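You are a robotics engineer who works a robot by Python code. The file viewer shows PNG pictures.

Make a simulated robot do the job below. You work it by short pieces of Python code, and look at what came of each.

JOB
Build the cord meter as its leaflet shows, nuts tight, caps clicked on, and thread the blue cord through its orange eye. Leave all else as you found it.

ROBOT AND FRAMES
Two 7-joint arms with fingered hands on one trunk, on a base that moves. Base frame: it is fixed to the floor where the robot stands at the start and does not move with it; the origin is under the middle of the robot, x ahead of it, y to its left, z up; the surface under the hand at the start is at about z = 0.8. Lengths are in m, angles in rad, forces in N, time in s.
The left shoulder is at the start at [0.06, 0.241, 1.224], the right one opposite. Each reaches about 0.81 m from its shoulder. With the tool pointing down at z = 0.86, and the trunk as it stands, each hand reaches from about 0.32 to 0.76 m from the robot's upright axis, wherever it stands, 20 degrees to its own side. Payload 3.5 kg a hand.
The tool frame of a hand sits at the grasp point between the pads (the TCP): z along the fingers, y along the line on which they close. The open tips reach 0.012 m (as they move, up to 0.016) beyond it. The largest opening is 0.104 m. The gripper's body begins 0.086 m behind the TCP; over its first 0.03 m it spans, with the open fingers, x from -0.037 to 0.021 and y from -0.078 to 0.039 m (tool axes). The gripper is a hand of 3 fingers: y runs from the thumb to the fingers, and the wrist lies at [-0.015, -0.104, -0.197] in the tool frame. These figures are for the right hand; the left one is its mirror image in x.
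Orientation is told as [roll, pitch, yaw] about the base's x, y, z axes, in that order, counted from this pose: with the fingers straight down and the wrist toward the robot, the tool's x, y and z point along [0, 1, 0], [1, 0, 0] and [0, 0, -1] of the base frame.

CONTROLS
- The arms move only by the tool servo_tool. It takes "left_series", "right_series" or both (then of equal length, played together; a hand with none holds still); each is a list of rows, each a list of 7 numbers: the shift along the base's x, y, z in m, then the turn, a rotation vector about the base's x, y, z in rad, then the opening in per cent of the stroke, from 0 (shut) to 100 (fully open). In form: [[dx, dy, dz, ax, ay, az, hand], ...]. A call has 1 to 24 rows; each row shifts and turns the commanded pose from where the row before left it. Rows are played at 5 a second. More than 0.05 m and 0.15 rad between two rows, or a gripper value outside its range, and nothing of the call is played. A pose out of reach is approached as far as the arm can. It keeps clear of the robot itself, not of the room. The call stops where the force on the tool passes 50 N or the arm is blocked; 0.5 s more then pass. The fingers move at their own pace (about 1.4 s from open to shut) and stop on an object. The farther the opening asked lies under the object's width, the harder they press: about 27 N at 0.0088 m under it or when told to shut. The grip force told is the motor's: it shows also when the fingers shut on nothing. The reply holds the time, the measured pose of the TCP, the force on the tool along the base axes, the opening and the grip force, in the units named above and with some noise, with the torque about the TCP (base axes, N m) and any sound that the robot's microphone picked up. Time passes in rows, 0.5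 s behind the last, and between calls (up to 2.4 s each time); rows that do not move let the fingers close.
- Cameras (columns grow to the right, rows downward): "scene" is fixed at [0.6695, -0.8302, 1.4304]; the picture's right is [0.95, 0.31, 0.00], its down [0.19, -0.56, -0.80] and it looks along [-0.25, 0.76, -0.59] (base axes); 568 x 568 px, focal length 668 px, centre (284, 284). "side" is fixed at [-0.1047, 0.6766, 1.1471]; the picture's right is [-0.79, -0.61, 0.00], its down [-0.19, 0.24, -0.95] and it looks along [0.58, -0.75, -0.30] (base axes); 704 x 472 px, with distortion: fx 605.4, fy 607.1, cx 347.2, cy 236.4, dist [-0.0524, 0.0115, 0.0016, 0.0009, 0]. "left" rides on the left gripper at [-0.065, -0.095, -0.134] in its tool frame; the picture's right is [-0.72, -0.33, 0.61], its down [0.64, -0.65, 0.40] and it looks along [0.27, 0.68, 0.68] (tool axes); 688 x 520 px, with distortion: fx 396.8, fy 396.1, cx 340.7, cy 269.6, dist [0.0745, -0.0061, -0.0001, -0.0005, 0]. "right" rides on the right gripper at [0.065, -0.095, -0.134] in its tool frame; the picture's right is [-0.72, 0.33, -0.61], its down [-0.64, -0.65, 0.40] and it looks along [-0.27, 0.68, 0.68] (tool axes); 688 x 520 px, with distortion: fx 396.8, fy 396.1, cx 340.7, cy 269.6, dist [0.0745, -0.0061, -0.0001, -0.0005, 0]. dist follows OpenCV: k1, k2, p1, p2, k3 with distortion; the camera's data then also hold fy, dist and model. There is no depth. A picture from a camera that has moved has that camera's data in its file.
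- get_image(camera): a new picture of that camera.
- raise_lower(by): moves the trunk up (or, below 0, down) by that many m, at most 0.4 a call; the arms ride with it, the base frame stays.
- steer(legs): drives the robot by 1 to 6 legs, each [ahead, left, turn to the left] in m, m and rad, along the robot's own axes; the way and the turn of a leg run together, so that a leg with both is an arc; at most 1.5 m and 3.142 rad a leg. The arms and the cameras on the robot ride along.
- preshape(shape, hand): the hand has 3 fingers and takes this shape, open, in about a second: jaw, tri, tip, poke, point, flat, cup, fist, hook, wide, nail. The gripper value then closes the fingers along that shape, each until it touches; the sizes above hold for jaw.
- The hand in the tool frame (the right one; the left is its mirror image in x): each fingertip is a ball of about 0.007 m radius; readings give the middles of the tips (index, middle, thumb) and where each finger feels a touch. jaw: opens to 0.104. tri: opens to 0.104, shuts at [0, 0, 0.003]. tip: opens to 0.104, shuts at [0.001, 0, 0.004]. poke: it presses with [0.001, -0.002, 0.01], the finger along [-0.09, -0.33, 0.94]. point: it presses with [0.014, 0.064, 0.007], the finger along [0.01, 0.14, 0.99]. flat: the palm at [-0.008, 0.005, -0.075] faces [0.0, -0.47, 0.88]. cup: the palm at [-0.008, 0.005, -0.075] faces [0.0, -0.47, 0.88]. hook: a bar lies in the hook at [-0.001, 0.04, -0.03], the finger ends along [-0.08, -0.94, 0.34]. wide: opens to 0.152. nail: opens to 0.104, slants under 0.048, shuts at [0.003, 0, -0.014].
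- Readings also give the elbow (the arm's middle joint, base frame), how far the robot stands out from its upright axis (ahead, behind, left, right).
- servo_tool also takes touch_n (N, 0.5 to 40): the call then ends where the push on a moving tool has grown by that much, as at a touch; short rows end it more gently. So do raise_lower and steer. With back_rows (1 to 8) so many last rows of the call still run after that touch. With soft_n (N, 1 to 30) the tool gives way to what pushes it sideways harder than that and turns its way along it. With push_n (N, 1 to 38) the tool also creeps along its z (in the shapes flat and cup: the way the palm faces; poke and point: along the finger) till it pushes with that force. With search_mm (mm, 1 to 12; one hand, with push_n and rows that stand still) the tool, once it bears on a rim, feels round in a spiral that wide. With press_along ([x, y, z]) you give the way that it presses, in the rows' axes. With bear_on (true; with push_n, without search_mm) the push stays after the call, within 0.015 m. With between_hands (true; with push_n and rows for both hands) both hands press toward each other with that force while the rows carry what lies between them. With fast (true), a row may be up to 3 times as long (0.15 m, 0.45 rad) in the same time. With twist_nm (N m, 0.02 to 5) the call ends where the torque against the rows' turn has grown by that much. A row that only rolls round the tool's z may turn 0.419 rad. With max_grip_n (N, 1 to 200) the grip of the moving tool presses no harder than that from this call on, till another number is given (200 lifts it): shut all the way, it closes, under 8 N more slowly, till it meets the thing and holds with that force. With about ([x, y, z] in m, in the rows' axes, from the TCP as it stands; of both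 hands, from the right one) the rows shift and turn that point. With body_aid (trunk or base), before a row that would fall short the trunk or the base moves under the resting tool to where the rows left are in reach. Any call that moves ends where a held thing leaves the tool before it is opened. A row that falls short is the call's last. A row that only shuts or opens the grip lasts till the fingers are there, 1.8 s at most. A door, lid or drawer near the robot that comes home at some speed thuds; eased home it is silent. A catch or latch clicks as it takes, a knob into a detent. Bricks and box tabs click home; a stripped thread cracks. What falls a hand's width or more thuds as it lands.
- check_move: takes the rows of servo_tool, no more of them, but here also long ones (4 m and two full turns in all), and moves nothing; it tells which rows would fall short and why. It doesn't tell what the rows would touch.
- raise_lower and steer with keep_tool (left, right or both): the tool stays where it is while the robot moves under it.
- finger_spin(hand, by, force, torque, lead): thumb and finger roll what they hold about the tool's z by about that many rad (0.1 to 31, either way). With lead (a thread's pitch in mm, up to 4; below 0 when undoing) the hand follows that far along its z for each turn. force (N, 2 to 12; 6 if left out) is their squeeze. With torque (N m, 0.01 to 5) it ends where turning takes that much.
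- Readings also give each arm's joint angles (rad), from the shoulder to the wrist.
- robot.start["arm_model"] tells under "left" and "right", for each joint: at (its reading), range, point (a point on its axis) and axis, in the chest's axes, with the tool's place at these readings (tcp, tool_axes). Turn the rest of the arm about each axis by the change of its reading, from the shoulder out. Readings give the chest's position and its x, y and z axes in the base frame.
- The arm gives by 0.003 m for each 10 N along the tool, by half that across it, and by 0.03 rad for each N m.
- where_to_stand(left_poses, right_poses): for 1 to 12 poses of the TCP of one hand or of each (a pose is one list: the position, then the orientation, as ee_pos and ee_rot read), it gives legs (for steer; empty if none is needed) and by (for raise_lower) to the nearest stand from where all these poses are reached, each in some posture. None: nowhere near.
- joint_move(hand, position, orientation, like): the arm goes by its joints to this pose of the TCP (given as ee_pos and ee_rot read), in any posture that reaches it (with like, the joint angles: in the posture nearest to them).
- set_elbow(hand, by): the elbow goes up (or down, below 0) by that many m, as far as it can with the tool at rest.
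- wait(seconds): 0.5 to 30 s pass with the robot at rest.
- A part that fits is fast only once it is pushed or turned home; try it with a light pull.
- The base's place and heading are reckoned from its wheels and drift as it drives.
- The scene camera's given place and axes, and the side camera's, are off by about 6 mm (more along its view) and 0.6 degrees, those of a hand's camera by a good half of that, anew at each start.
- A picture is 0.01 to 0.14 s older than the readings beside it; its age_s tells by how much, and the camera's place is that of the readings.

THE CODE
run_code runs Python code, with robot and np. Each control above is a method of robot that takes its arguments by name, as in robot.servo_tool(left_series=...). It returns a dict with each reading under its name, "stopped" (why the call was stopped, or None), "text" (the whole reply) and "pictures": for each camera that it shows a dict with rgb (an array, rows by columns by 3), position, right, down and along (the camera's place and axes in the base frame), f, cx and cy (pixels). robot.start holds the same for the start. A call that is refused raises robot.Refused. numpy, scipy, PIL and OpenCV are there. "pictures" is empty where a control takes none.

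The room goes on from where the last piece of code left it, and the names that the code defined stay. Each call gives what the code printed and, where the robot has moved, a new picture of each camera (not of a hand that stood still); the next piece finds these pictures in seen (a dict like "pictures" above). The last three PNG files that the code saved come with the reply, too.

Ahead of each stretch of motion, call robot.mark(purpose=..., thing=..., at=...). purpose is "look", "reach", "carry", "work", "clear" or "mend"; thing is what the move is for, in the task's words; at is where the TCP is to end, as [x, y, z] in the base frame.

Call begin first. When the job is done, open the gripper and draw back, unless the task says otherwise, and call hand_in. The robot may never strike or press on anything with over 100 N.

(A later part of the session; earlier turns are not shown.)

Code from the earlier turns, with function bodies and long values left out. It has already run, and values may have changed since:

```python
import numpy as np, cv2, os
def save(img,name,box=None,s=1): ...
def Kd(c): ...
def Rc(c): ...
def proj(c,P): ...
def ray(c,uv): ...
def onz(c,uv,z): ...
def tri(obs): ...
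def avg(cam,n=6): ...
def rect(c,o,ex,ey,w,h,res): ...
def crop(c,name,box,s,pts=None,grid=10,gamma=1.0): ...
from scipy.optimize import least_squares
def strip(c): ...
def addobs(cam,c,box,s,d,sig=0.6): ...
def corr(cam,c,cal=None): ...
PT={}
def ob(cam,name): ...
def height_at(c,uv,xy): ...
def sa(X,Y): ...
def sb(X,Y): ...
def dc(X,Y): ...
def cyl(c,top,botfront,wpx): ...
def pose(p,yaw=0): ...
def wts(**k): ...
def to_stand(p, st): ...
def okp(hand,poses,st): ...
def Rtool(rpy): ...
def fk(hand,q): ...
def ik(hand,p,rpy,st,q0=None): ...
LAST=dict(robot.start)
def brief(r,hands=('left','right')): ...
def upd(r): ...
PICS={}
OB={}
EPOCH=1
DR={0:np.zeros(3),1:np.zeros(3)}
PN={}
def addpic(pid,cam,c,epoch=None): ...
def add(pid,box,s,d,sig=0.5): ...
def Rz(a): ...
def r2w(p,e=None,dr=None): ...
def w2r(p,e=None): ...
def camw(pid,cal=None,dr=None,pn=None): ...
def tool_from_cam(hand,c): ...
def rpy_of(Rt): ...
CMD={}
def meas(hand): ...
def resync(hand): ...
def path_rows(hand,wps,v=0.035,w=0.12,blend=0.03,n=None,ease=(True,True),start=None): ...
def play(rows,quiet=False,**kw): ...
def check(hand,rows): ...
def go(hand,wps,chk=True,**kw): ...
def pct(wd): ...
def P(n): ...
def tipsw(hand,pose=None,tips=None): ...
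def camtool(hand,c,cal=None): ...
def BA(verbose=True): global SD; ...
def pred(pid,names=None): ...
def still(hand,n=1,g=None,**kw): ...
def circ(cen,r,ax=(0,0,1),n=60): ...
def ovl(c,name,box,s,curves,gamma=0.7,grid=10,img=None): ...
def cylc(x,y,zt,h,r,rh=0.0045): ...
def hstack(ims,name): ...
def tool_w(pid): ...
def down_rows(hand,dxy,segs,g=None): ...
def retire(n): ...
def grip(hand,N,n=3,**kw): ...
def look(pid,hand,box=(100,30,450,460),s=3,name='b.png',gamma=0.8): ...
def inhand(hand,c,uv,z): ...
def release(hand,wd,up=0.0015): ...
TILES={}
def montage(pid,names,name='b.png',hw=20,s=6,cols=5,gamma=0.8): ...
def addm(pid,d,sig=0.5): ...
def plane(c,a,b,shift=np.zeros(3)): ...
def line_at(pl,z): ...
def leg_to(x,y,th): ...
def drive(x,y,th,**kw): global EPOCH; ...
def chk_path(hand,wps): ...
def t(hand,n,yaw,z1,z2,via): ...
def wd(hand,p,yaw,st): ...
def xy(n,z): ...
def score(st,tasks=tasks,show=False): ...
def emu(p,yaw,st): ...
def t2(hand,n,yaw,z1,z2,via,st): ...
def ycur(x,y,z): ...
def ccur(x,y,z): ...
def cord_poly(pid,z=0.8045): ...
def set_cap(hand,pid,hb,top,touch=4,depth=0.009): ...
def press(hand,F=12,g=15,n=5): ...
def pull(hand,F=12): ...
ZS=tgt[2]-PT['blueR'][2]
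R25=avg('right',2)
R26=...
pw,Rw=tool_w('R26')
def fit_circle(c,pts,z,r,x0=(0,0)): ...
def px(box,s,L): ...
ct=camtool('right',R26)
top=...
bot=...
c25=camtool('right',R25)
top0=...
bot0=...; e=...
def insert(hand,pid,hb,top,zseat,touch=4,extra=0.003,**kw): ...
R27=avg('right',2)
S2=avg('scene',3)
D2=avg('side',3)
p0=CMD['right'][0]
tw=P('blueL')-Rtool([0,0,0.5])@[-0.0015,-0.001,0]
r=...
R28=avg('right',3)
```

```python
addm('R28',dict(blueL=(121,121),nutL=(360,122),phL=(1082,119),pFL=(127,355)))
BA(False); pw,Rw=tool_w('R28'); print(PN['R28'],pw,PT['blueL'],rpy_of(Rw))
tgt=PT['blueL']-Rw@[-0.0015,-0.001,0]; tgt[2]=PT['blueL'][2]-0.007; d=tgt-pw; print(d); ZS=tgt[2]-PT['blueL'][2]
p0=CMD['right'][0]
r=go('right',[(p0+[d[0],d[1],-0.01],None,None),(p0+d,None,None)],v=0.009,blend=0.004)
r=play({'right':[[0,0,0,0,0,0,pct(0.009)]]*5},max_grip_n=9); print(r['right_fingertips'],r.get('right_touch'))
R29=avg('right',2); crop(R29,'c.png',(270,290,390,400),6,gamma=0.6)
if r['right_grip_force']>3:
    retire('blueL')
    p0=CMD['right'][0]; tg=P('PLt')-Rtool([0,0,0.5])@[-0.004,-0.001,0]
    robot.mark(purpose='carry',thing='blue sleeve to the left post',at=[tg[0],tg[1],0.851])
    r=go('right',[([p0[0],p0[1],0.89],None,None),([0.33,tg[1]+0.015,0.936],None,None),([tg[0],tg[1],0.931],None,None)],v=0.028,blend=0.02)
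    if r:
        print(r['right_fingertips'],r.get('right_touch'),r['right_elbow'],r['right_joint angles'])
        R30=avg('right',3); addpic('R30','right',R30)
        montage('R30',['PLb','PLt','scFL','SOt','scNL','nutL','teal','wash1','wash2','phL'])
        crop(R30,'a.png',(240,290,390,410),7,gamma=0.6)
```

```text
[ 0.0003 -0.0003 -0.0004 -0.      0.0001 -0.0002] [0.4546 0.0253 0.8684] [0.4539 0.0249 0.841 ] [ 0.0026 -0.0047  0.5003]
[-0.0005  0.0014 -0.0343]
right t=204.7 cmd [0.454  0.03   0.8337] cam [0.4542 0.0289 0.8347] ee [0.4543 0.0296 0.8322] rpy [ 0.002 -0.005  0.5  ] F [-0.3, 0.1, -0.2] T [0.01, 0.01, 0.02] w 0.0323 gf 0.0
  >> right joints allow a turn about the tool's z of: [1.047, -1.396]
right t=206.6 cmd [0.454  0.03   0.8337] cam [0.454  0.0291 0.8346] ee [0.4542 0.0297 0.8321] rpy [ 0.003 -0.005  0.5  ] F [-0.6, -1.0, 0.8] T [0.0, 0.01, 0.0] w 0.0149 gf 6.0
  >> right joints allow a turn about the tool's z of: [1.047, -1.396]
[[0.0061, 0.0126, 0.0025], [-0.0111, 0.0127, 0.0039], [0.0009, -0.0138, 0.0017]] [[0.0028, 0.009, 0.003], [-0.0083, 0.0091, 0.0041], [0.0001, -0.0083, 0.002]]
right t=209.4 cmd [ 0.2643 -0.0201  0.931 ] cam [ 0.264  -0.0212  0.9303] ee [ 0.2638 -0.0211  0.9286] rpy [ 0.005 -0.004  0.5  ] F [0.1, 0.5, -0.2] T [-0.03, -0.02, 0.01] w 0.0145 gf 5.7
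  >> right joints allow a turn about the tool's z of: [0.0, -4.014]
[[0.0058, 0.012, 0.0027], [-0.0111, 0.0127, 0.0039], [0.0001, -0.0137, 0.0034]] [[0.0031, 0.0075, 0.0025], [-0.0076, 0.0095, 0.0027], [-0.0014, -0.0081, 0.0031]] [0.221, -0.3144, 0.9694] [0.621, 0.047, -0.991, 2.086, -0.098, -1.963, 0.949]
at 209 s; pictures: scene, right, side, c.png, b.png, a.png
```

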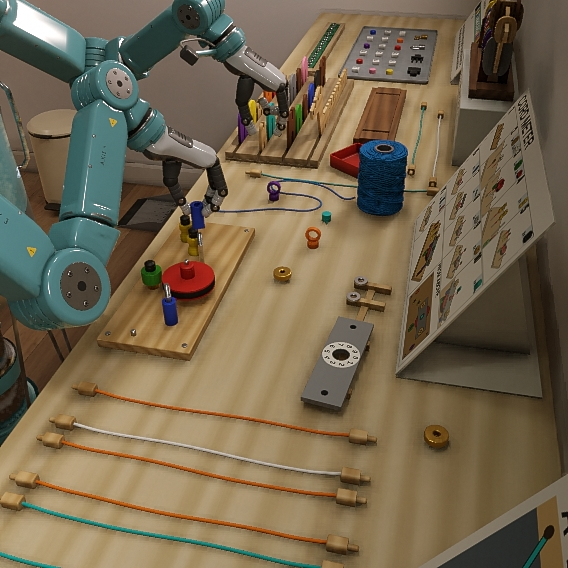

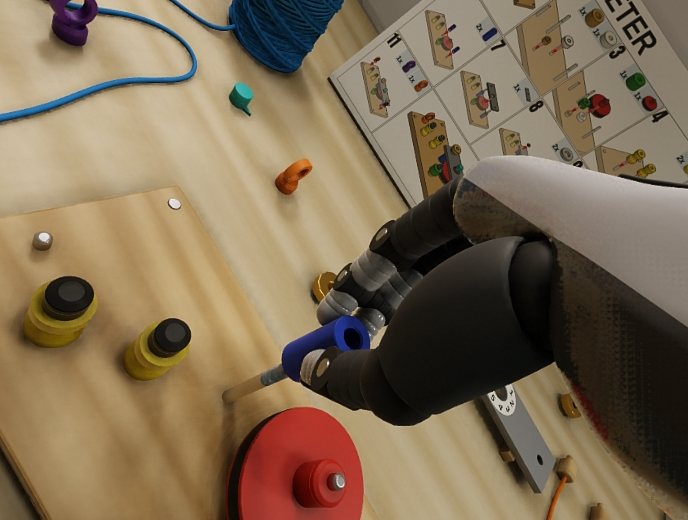

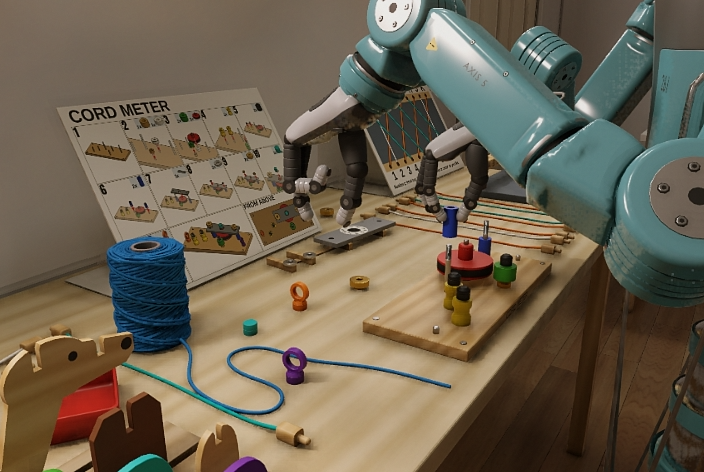

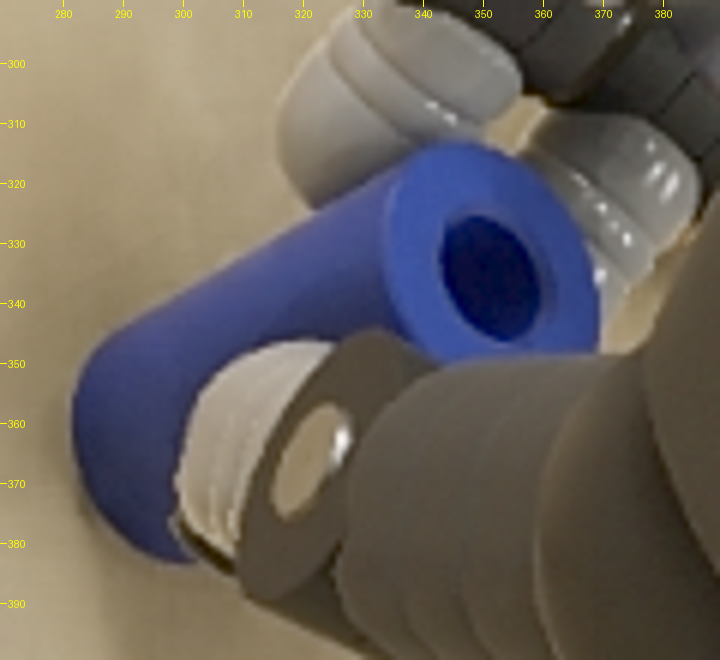

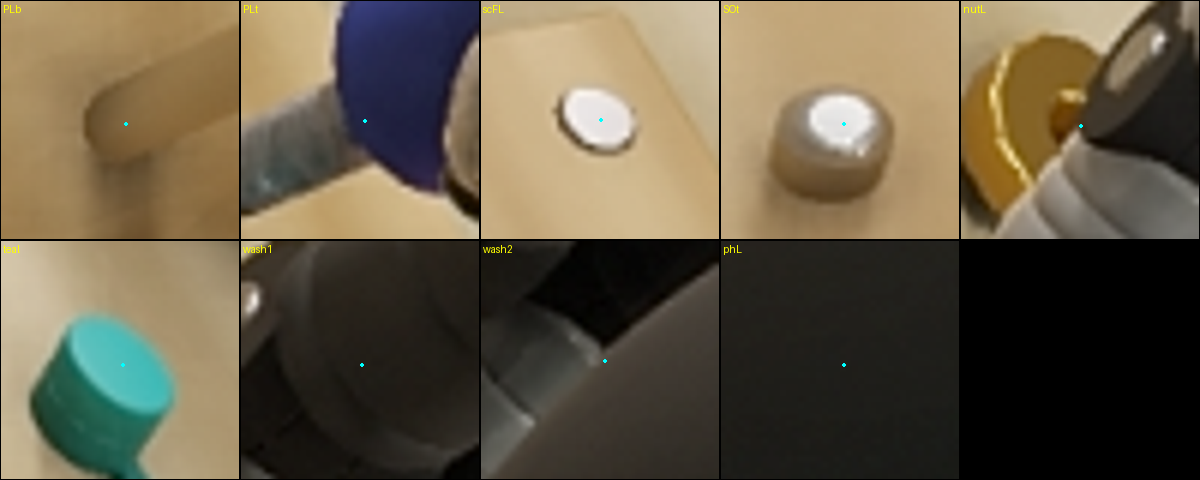

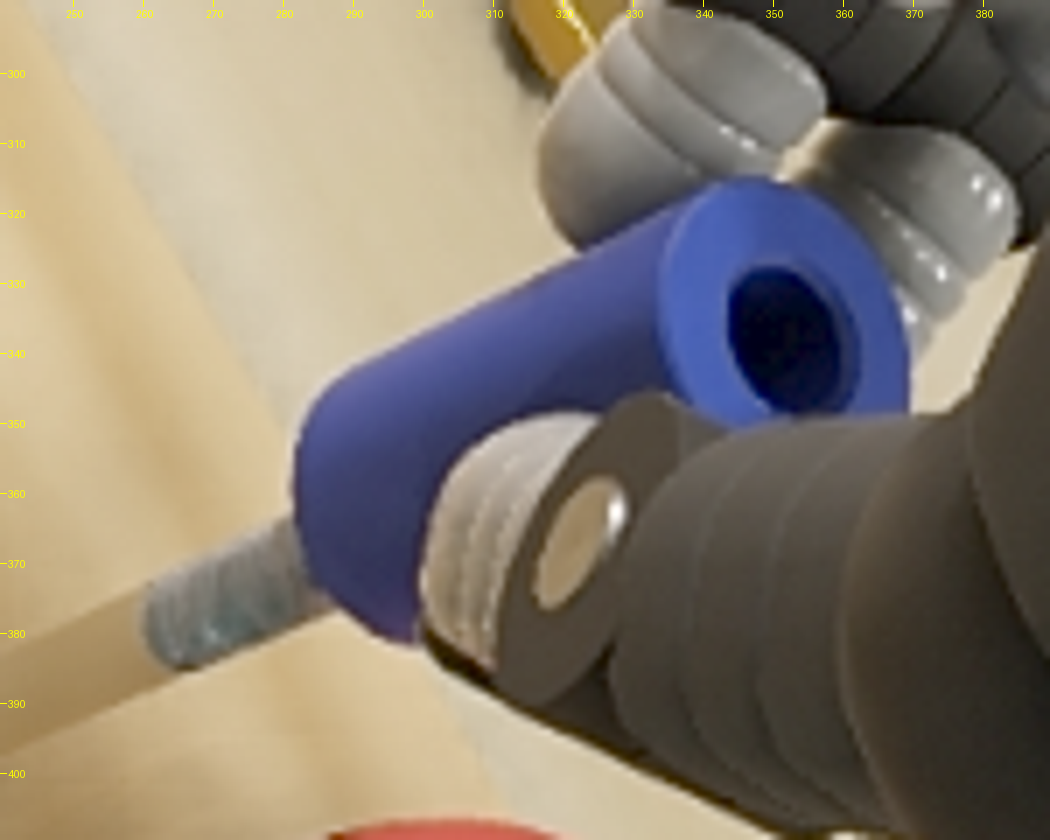

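```python
addm('R30',dict(PLb=(119,126),scFL=(598,119),SOt=(840,119),teal=(121,365)))
PT['hub']=PT['Wt']+[0,0,0.0145]
OB[('R30','hub')]=(np.array([338.5,481.0]),0.8); OB[('R26','hub')]=(np.array([158.5,278.0]),0.8)
BA(False); pw,Rw=tool_w('R30'); print(PN['R30'],pw,rpy_of(Rw),'post in tool',Rw.T@(PT['PLt']-pw),PT['hub'],PT['Wt'])
ct=camtool('right',R30); top=inhand('right',R30,(792/7+239.5,338/7+289.5),ZS)
bot,e=fit_circle(ct,px((240,290),7,[(335,380),(303,425),(294,490),(308,565),(350,622),(405,645)]),ZS+0.040,0.0098,(-0.003,0)); print(top,bot,e)
c29=camtool('right',R29); print(inhand('right',R29,(495/6+269.5,277/6+289.5),ZS),fit_circle(c29,px((270,290),6,[(110,338),(80,375),(72,425),(88,492),(128,545),(180,564)]),ZS+0.040,0.0098,(-0.003,0)))
r=insert('right','R30',bot,PT['PLt'],PT['PLb'][2],touch=3.5); print(r['right_elbow'])
R27=avg('right',2);S2=avg('scene',3);D2=avg('side',3); hstack([crop(R27,None,(270,300,390,410),4,gamma=0.6),crop(S2,None,(165,205,235,290),7,gamma=0.7),crop(D2,None,(415,225,485,305),6,gamma=0.7)],'a.png')
```

```text
[ 0.0003 -0.0002  0.     -0.0001 -0.0002  0.0005] [ 0.264  -0.0234  0.9303] [ 0.0043 -0.0044  0.5003] post in tool [-0.003  -0.0007  0.0452] [ 0.2713 -0.0886  0.8734] [ 0.2701 -0.089   0.8614]
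[-0.003   0.0007 -0.007 ] [-0.0024  0.0004  0.033 ] [ 0.19  0.02 -0.28  0.04  0.2  -0.03]
[-0.0023  0.0013 -0.007 ] (array([-0.0029, -0.0001,  0.033 ]), array([-0.05,  0.15, -0.04, -0.13,  0.1 ,  0.  ]))
shift [-0.0006 -0.0011 -0.0122] seat 0.07955882824267058
22
right t=214.5 cmd [ 0.2637 -0.0212  0.8484] cam [ 0.265  -0.0228  0.8508] ee [ 0.265  -0.0213  0.8479] rpy [ 0.002 -0.004  0.499] F [-1.2, 0.5, 0.9] T [0.0, 0.03, -0.03] w 0.0138 gf 6.5
  >> right joints allow a turn about the tool's z of: [0.524, -4.189]
went down 0.08255882824267069 of 0.07955882824267058 [[0.0064, 0.0116, 0.0036], [-0.0111, 0.0127, 0.0039], [0.0004, -0.0135, 0.0029]] [[0.0033, 0.0076, 0.0028], [-0.0077, 0.0094, 0.0038], [-0.0004, -0.0086, 0.0029]]
[0.2, -0.349, 0.9515]
at 215 s; pictures: scene, right, side, a.png
```

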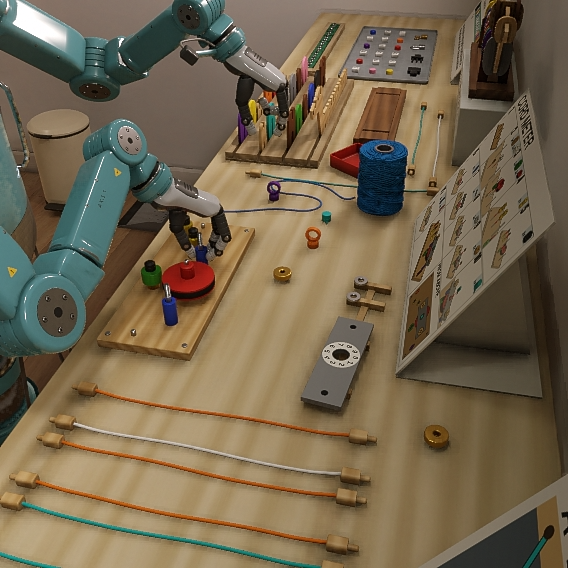

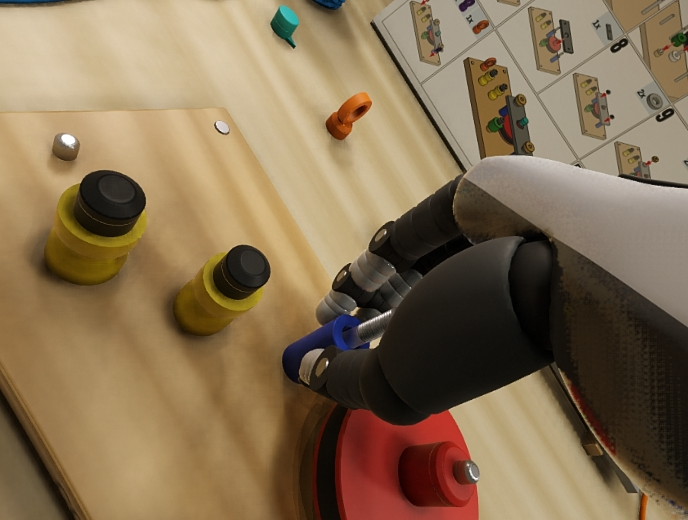

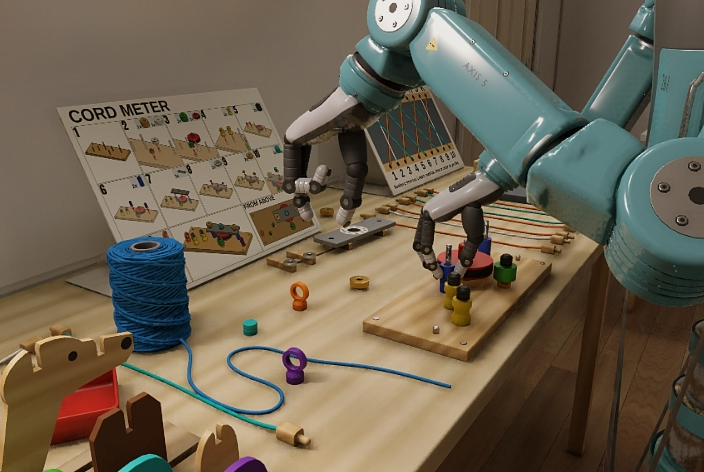

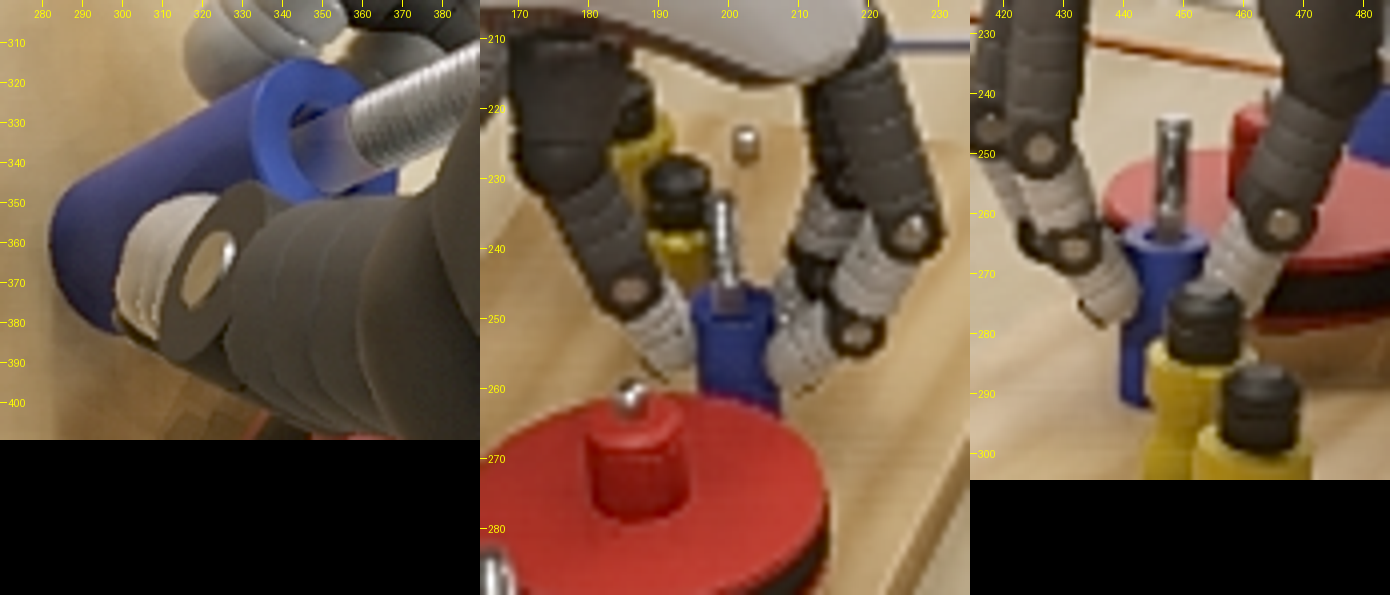

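```python
import inspect
cS=avg('scene',6); cD=avg('side',6)
crop(cS,'a.png',(0,100,568,568),2,grid=50)
crop(cD,'b.png',(0,0,704,472),2,grid=50)
```

```text
at 215 s; pictures: a.png, b.png
```

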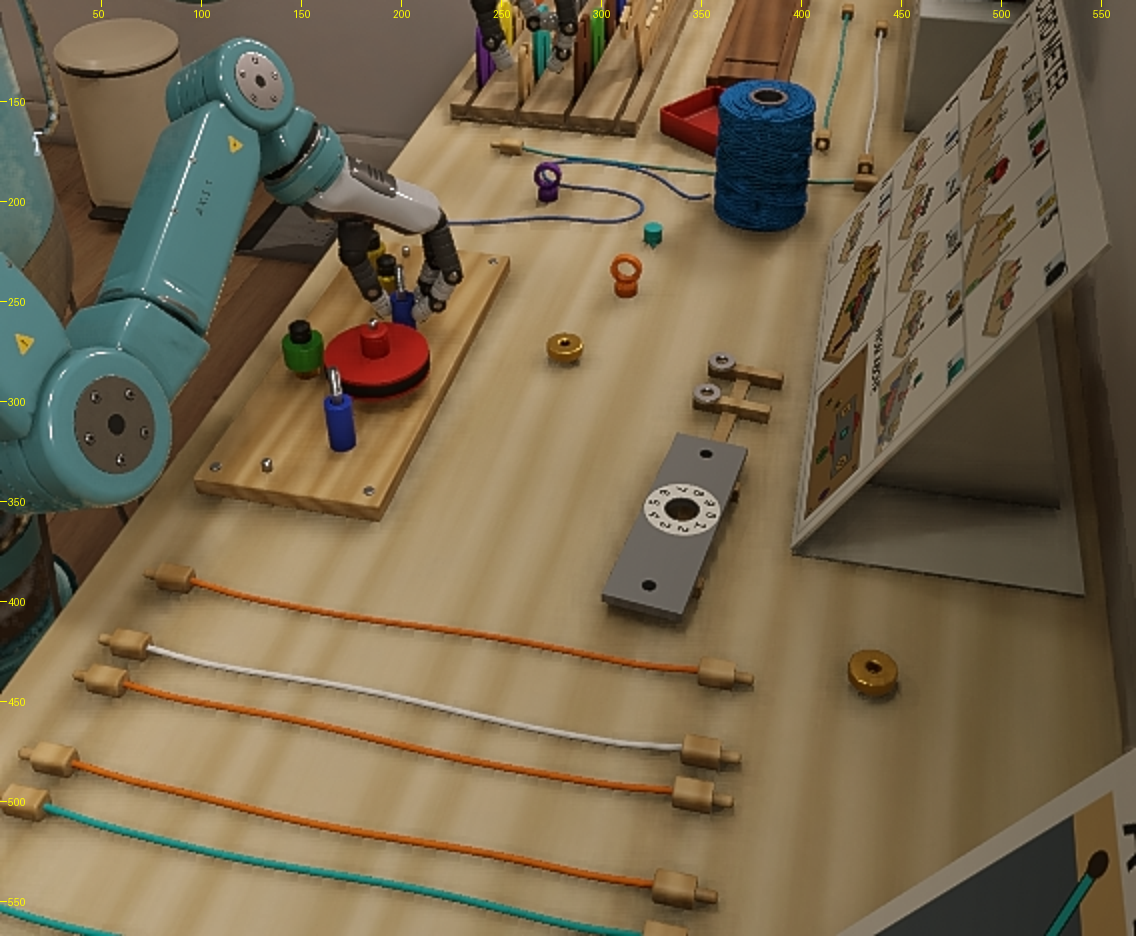

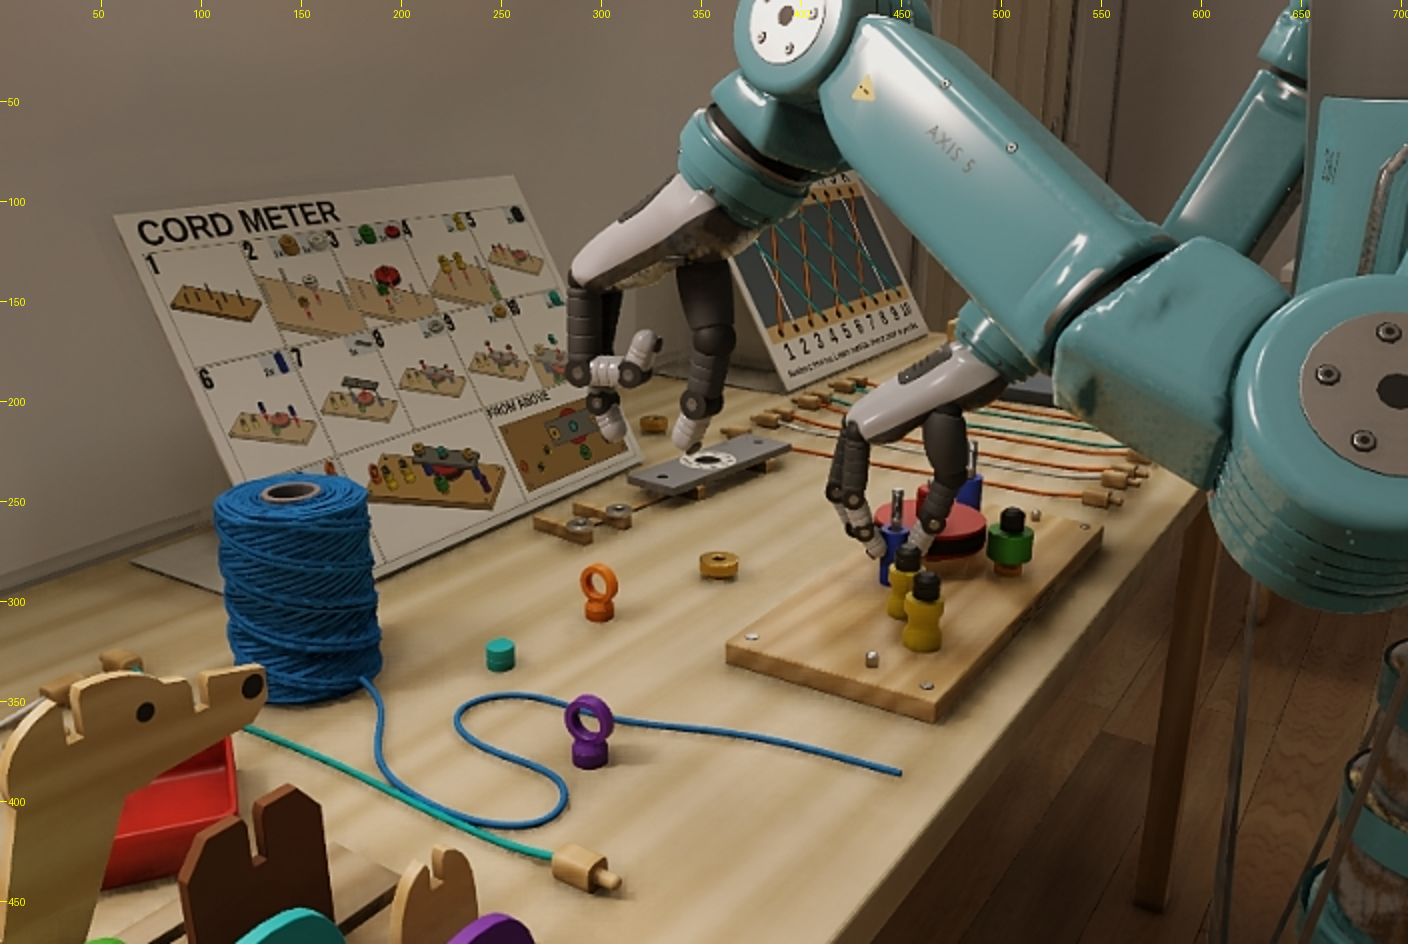

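```python
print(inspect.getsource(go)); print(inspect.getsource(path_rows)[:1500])
print(list(PICS.keys()))
crop(cS,'a.png',(290,260,400,420),7,grid=10,gamma=0.8)
crop(cD,'b.png',(255,195,405,285),8,grid=10,gamma=0.8)
for k in ['phL','phC','phR','pFL','pNL','pFR','pNR','PLt','hub','PRt','Wt']: print(k,P(k),SD.get(('p',k)))
```

```text
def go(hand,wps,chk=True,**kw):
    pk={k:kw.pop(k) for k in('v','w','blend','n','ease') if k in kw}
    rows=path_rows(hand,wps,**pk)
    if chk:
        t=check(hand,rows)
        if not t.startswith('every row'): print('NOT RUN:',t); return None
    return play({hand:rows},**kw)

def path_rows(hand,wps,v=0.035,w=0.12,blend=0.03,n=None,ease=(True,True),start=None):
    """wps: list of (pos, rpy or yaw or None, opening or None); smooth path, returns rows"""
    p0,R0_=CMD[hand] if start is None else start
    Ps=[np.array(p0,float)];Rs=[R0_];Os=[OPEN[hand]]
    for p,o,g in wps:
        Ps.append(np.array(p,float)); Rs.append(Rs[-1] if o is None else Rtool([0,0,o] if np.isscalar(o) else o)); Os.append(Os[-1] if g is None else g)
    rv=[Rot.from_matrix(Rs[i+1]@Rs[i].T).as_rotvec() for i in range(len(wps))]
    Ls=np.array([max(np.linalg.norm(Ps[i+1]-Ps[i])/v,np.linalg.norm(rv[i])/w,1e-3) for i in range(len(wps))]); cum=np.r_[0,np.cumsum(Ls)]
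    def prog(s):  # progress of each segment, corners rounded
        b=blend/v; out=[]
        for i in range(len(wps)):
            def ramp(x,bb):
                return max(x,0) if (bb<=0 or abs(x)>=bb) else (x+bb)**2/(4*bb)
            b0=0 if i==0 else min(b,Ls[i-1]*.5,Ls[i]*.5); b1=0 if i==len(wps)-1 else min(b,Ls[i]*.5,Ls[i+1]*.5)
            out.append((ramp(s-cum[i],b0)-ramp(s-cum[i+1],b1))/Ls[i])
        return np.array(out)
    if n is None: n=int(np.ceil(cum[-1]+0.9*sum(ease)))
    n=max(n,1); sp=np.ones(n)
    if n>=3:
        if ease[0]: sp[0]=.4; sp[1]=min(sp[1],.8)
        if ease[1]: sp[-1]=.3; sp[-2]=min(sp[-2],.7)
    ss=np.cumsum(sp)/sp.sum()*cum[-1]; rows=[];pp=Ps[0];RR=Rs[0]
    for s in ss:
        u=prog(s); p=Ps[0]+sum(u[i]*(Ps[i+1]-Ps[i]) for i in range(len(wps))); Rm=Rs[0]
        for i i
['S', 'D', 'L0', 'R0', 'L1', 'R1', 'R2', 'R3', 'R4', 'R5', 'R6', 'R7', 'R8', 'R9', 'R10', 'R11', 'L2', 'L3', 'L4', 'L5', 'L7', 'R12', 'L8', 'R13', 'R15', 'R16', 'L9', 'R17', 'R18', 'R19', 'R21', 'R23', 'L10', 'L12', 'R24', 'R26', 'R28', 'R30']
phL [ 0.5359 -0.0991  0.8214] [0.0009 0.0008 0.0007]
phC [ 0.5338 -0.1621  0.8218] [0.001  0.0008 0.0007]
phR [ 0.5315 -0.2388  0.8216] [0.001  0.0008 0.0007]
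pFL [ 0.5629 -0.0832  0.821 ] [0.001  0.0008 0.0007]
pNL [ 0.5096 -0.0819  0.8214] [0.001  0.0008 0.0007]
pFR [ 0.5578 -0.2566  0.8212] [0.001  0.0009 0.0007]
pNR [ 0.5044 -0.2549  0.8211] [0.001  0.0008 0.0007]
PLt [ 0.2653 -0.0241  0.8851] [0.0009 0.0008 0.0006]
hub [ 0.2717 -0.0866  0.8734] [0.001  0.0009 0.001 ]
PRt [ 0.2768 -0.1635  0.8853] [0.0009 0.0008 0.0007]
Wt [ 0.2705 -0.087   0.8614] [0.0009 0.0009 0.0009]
at 215 s; pictures: a.png, b.png
```

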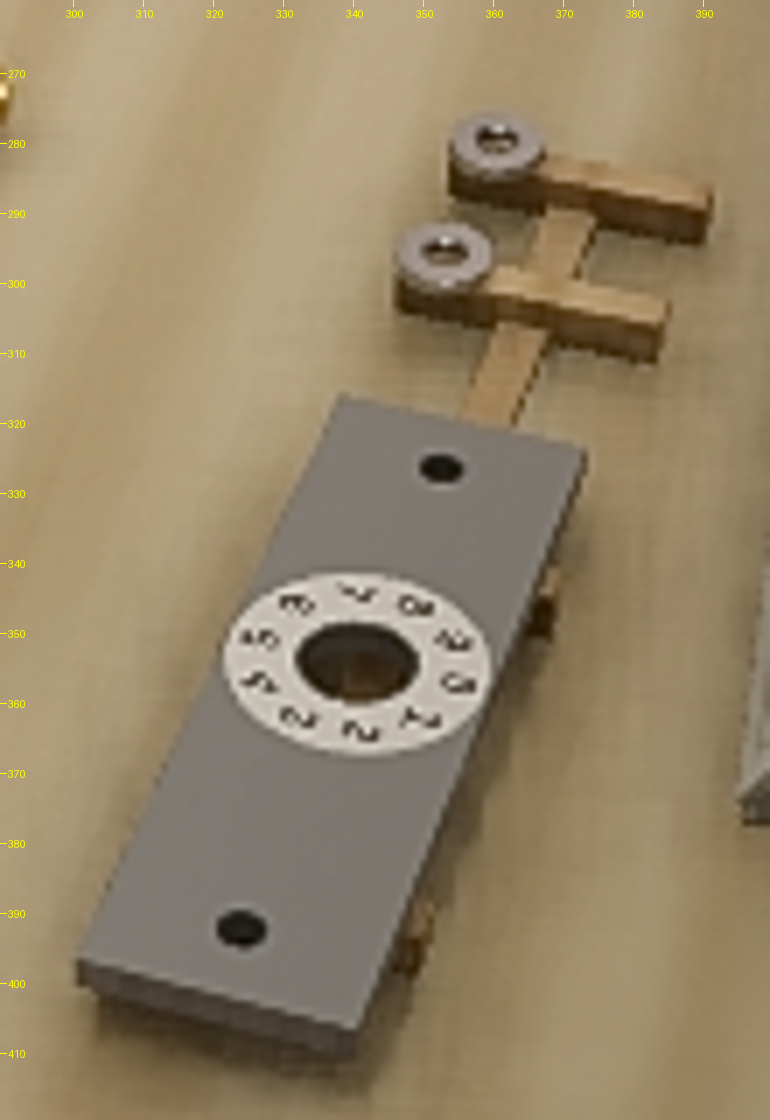

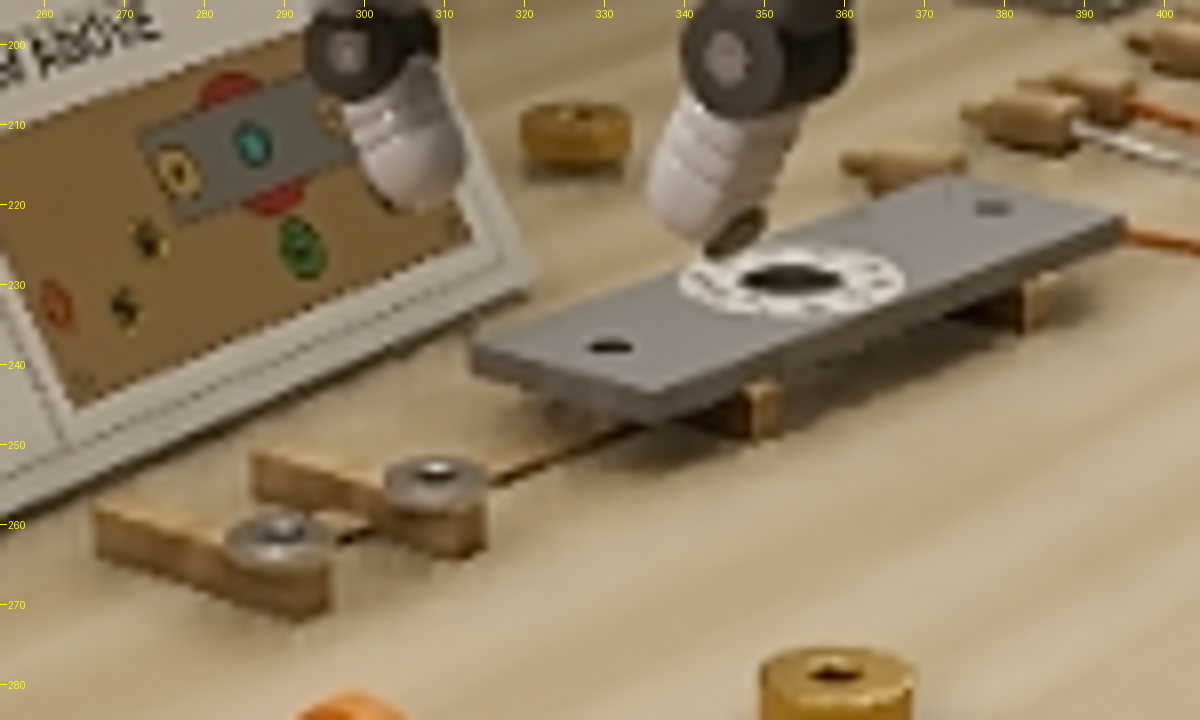

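```python
pc=(P('pFL')+P('pNL')+P('pFR')+P('pNR'))/4; print(pc)
p0=CMD['right'][0].copy()
print(chk_path('right',[([p0[0],p0[1],0.91],0.5),([0.42,-0.11,0.91],0.2),([pc[0],pc[1],0.86],-0.03),([pc[0],pc[1],0.82],-0.03),([pc[0],pc[1],0.915],-0.03),([0.272,-0.094,0.915],0.083),([0.272,-0.094,0.862],0.083)]))
robot.mark(purpose='clear',thing='blue sleeve',at=[float(p0[0]),float(p0[1]),0.908])
release('right',0.031)
p0=CMD['right'][0].copy()
r=go('right',[([p0[0],p0[1],0.908],0.5,None)],v=0.022,ease=(True,False))
robot.mark(purpose='reach',thing='grey plate',at=[float(pc[0]),float(pc[1]),0.8215])
r=go('right',[([p0[0]+0.02,p0[1]-0.01,0.918],0.46,None),([pc[0]-0.03,pc[1]+0.015,0.895],0.02,pct(0.072)),([pc[0],pc[1]+0.001,0.852],-0.03,pct(0.072))],v=0.04,ease=(False,True))
c=look('R31','right',box=(0,0,688,520),s=2)
```

```text
[ 0.5337 -0.1691  0.8212]
every row is in reach
  >> right joints allow a turn about the tool's z of: [0.524, -4.189]
released 0.0308 None
right t=217.6 cmd [ 0.2637 -0.0212  0.908 ] cam [ 0.2635 -0.0212  0.9082] ee [ 0.2649 -0.0224  0.9079] rpy [ 0.003 -0.004  0.5  ] F [0.3, 0.3, 0.2] T [0.02, -0.03, 0.0] w 0.0311 gf 0.1
  >> right joints allow a turn about the tool's z of: [0.175, -4.014]
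right t=220.1 cmd [ 0.5337 -0.1681  0.852 ] cam [ 0.5332 -0.1695  0.8538] ee [ 0.533  -0.1693  0.8509] rpy [ 0.004  0.001 -0.025] F [1.0, -0.3, 0.4] T [-0.04, -0.02, 0.05] w 0.0707 gf 0.1
  >> right joints allow a turn about the tool's z of: [1.571, -2.269]
{'lBL': [140, 65], 'lBR': [640, 453], 'lTR': [776, 294], 'nutR': [895, 549], 'pFL': [358, 407], 'pFR': [853, 819], 'pNL': [179, 560], 'pNR': [813, 1020], 'phC': [571, 698], 'phL': [348, 526], 'phR': [792, 875]}
at 220 s; pictures: scene, right, side, b.png
```

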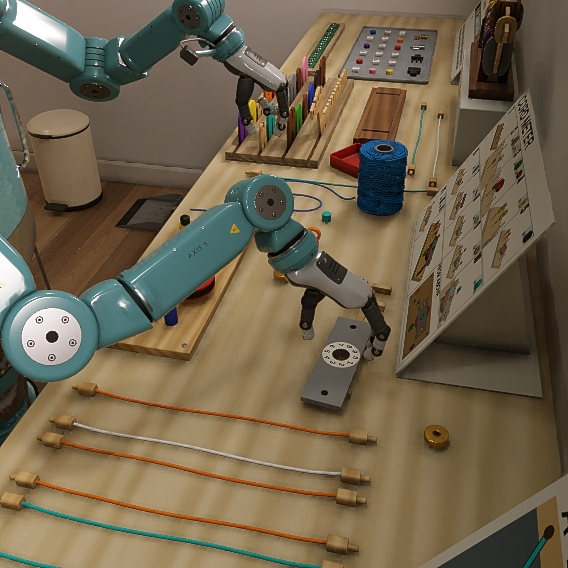

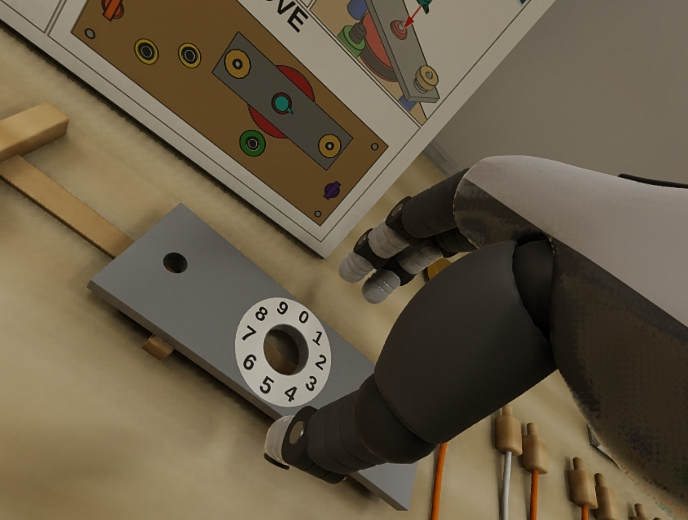

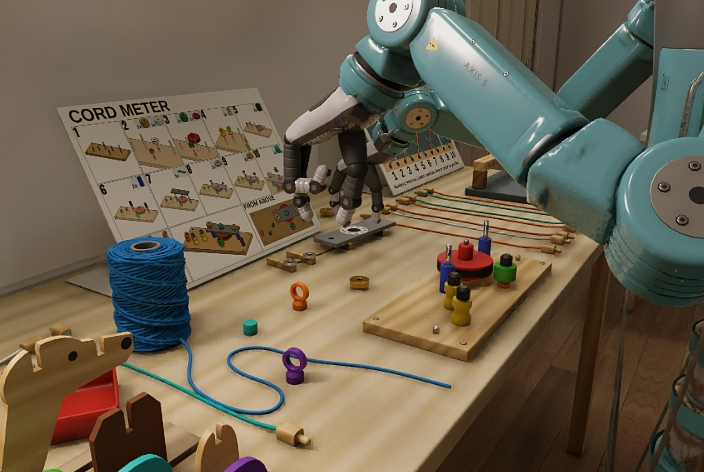

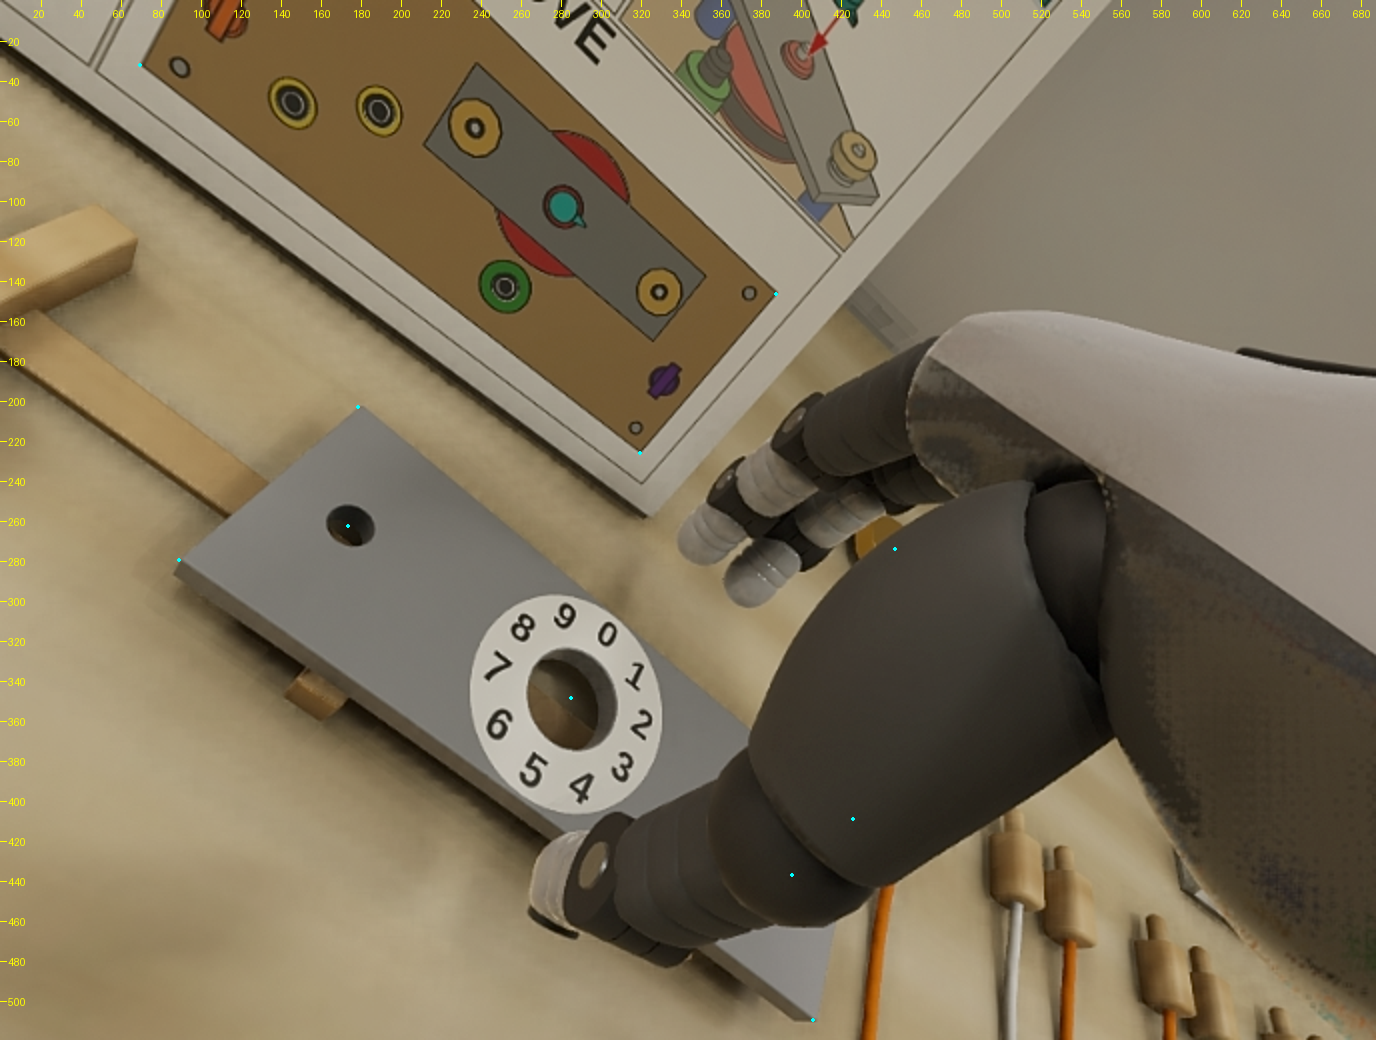

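```python
montage('R31',['lBL','lBR','pFL','pNL','pNR','phL'],name='a.png',hw=20,s=8,cols=3)
crop(PICS['R31']['c'],'b.png',(225,285,345,415),8,grid=10,gamma=0.8)
print(LAST['right_fingertips'])
```

```text
[[0.0063, 0.0437, 0.0041], [-0.0111, 0.0431, 0.0042], [0.0002, -0.0441, 0.0022]]
at 220 s; pictures: a.png, b.png
```

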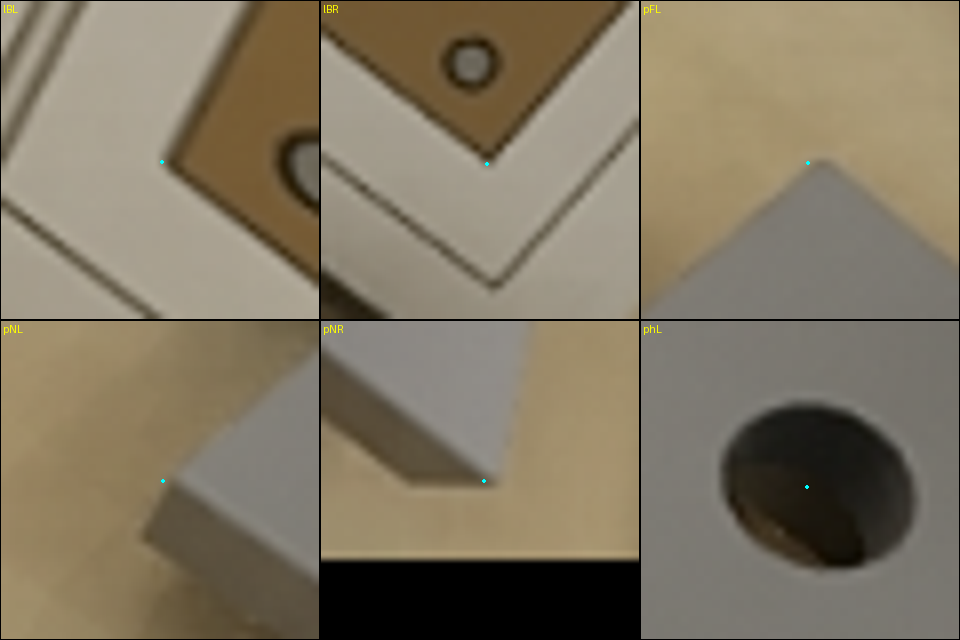

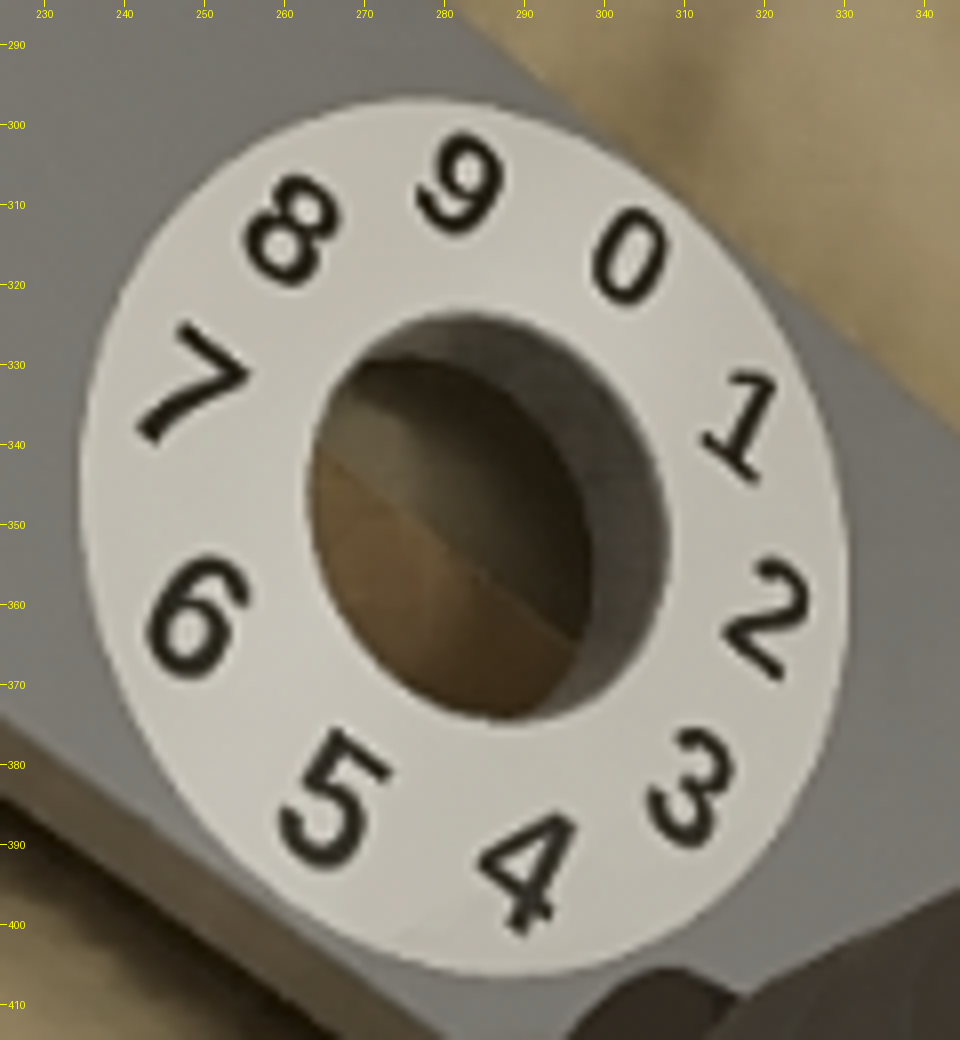

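```python
addm('R31',{'lBL':(167,162),'lBR':(490,161),'pFL':(821,158),'pNL':(176,478),'pNR':(497,481),'phL':(820,485)})
add('R31',(225,285),8,{'phC':(494,512)})
BA()
pw,Rw=tool_w('R31'); print(pw,rpy_of(Rw),CMD['right'][0])
for k in ['phL','phC','phR','pFL','pNL','pFR','pNR']: print(k,PT[k],(PT[k]-pw)@Rw)
cw=camw('R31')
def pxs(box,s,pts): return np.array(pts,float)/s-.5+np.array(box[:2])
q=onz(cw,pxs((225,285),8,[(468,311),(670,545),(508,723),(307,490),(360,355),(615,380),(620,672),(360,640)]),PT['phC'][2]); print('centre hole r',np.linalg.norm(q-PT['phC'],axis=1))
x0,y0,ox,oy,s=TILES['R31']['phL']
q=onz(cw,(np.array([(808,401),(916,495),(832,572),(721,478)])-[ox,oy])/s-.5+[x0,y0],PT['phL'][2]); print('end hole r',np.linalg.norm(q-PT['phL'],axis=1))
x0,y0,ox,oy,s=TILES['R31']['pNL']
uv=(np.array([(142,540)])-[ox,oy])/s-.5+[x0,y0]
for t in (0.005,0.006,0.007): print(t,proj(cw,PT['pNL']-[0,0,t]),uv)
```

```text
left [-0.0014 -0.001   0.0015  0.0043 -0.0037  0.0007] +- [0.0004 0.0004 0.0008 0.0011 0.0012 0.0011]
right [-0.003   0.0037  0.0048  0.0031 -0.0002  0.004 ] +- [0.0004 0.0003 0.0007 0.001  0.001  0.0009]
drift [-0.0004 -0.0018 -0.0003] +- [0.0008 0.001  0.0011] rms 0.55 []
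[ 0.5326 -0.1712  0.8533] [ 0.0044  0.0006 -0.0252] [ 0.5337 -0.1681  0.852 ]
phL [ 0.5355 -0.1012  0.8215] [0.0699 0.0012 0.0321]
phC [ 0.5334 -0.1641  0.8218] [0.0069 0.0006 0.0315]
phR [ 0.531  -0.2409  0.8216] [-0.0699  0.0002  0.0313]
pFL [ 0.5626 -0.0853  0.8211] [0.0865 0.0279 0.0326]
pNL [ 0.5092 -0.0839  0.8215] [ 0.0865 -0.0255  0.0322]
pFR [ 0.5573 -0.2586  0.8212] [-0.087   0.027   0.0317]
pNR [ 0.5039 -0.2569  0.8212] [-0.0866 -0.0265  0.0317]
centre hole r [0.0124 0.0125 0.0123 0.0122 0.0123 0.0129 0.0122 0.0121]
end hole r [0.005  0.005  0.0051 0.0049]
0.005 [[ 87.7499 284.4256]] [[ 86.25 287.  ]]
0.006 [[ 87.2152 285.4268]] [[ 86.25 287.  ]]
0.007 [[ 86.6849 286.4195]] [[ 86.25 287.  ]]
at 220 s; pictures: none, as the robot has not moved
```

```python
p0=CMD['right'][0].copy()
r=go('right',[(p0+[0.0008,0.0008,-0.0328],-0.034,pct(0.066))],v=0.012)
r=play({'right':[[0,0,0,0,0,0,pct(0.040)]]*3},max_grip_n=18); print(r['right_fingertips'],r.get('right_touch'))
c=look('R32','right',box=(0,100,460,520),s=3)
```

```text
right t=221.5 cmd [ 0.5345 -0.1673  0.8192] cam [ 0.5347 -0.169   0.8197] ee [ 0.5344 -0.1694  0.8184] rpy [ 0.002  0.002 -0.033] F [-0.2, -0.3, -0.3] T [0.01, -0.02, 0.01] w 0.0656 gf 0.0
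  >> right joints allow a turn about the tool's z of: [1.396, -2.094]
right t=222.7 cmd [ 0.5345 -0.1673  0.8192] cam [ 0.5348 -0.1687  0.82  ] ee [ 0.5346 -0.1692  0.8186] rpy [ 0.003  0.    -0.032] F [0.3, 1.2, 0.3] T [0.01, -0.03, 0.01] w 0.0470 gf 17.8
  >> right joints allow a turn about the tool's z of: [1.396, -2.094]
[[0.0062, 0.0316, 0.0039], [-0.0107, 0.032, 0.004], [-0.0004, -0.0324, 0.0025]] [[0.0064, 0.0274, 0.0043], [-0.011, 0.0267, 0.0043], [0.0004, -0.0266, 0.0029]]
{'lBR': [1063, 297], 'lTR': [1304, 17], 'pFL': [617, 193], 'pNL': [327, 435], 'phC': [983, 695], 'phL': [609, 391], 'phR': [1346, 998]}
at 223 s; pictures: scene, right, side, b.png
```

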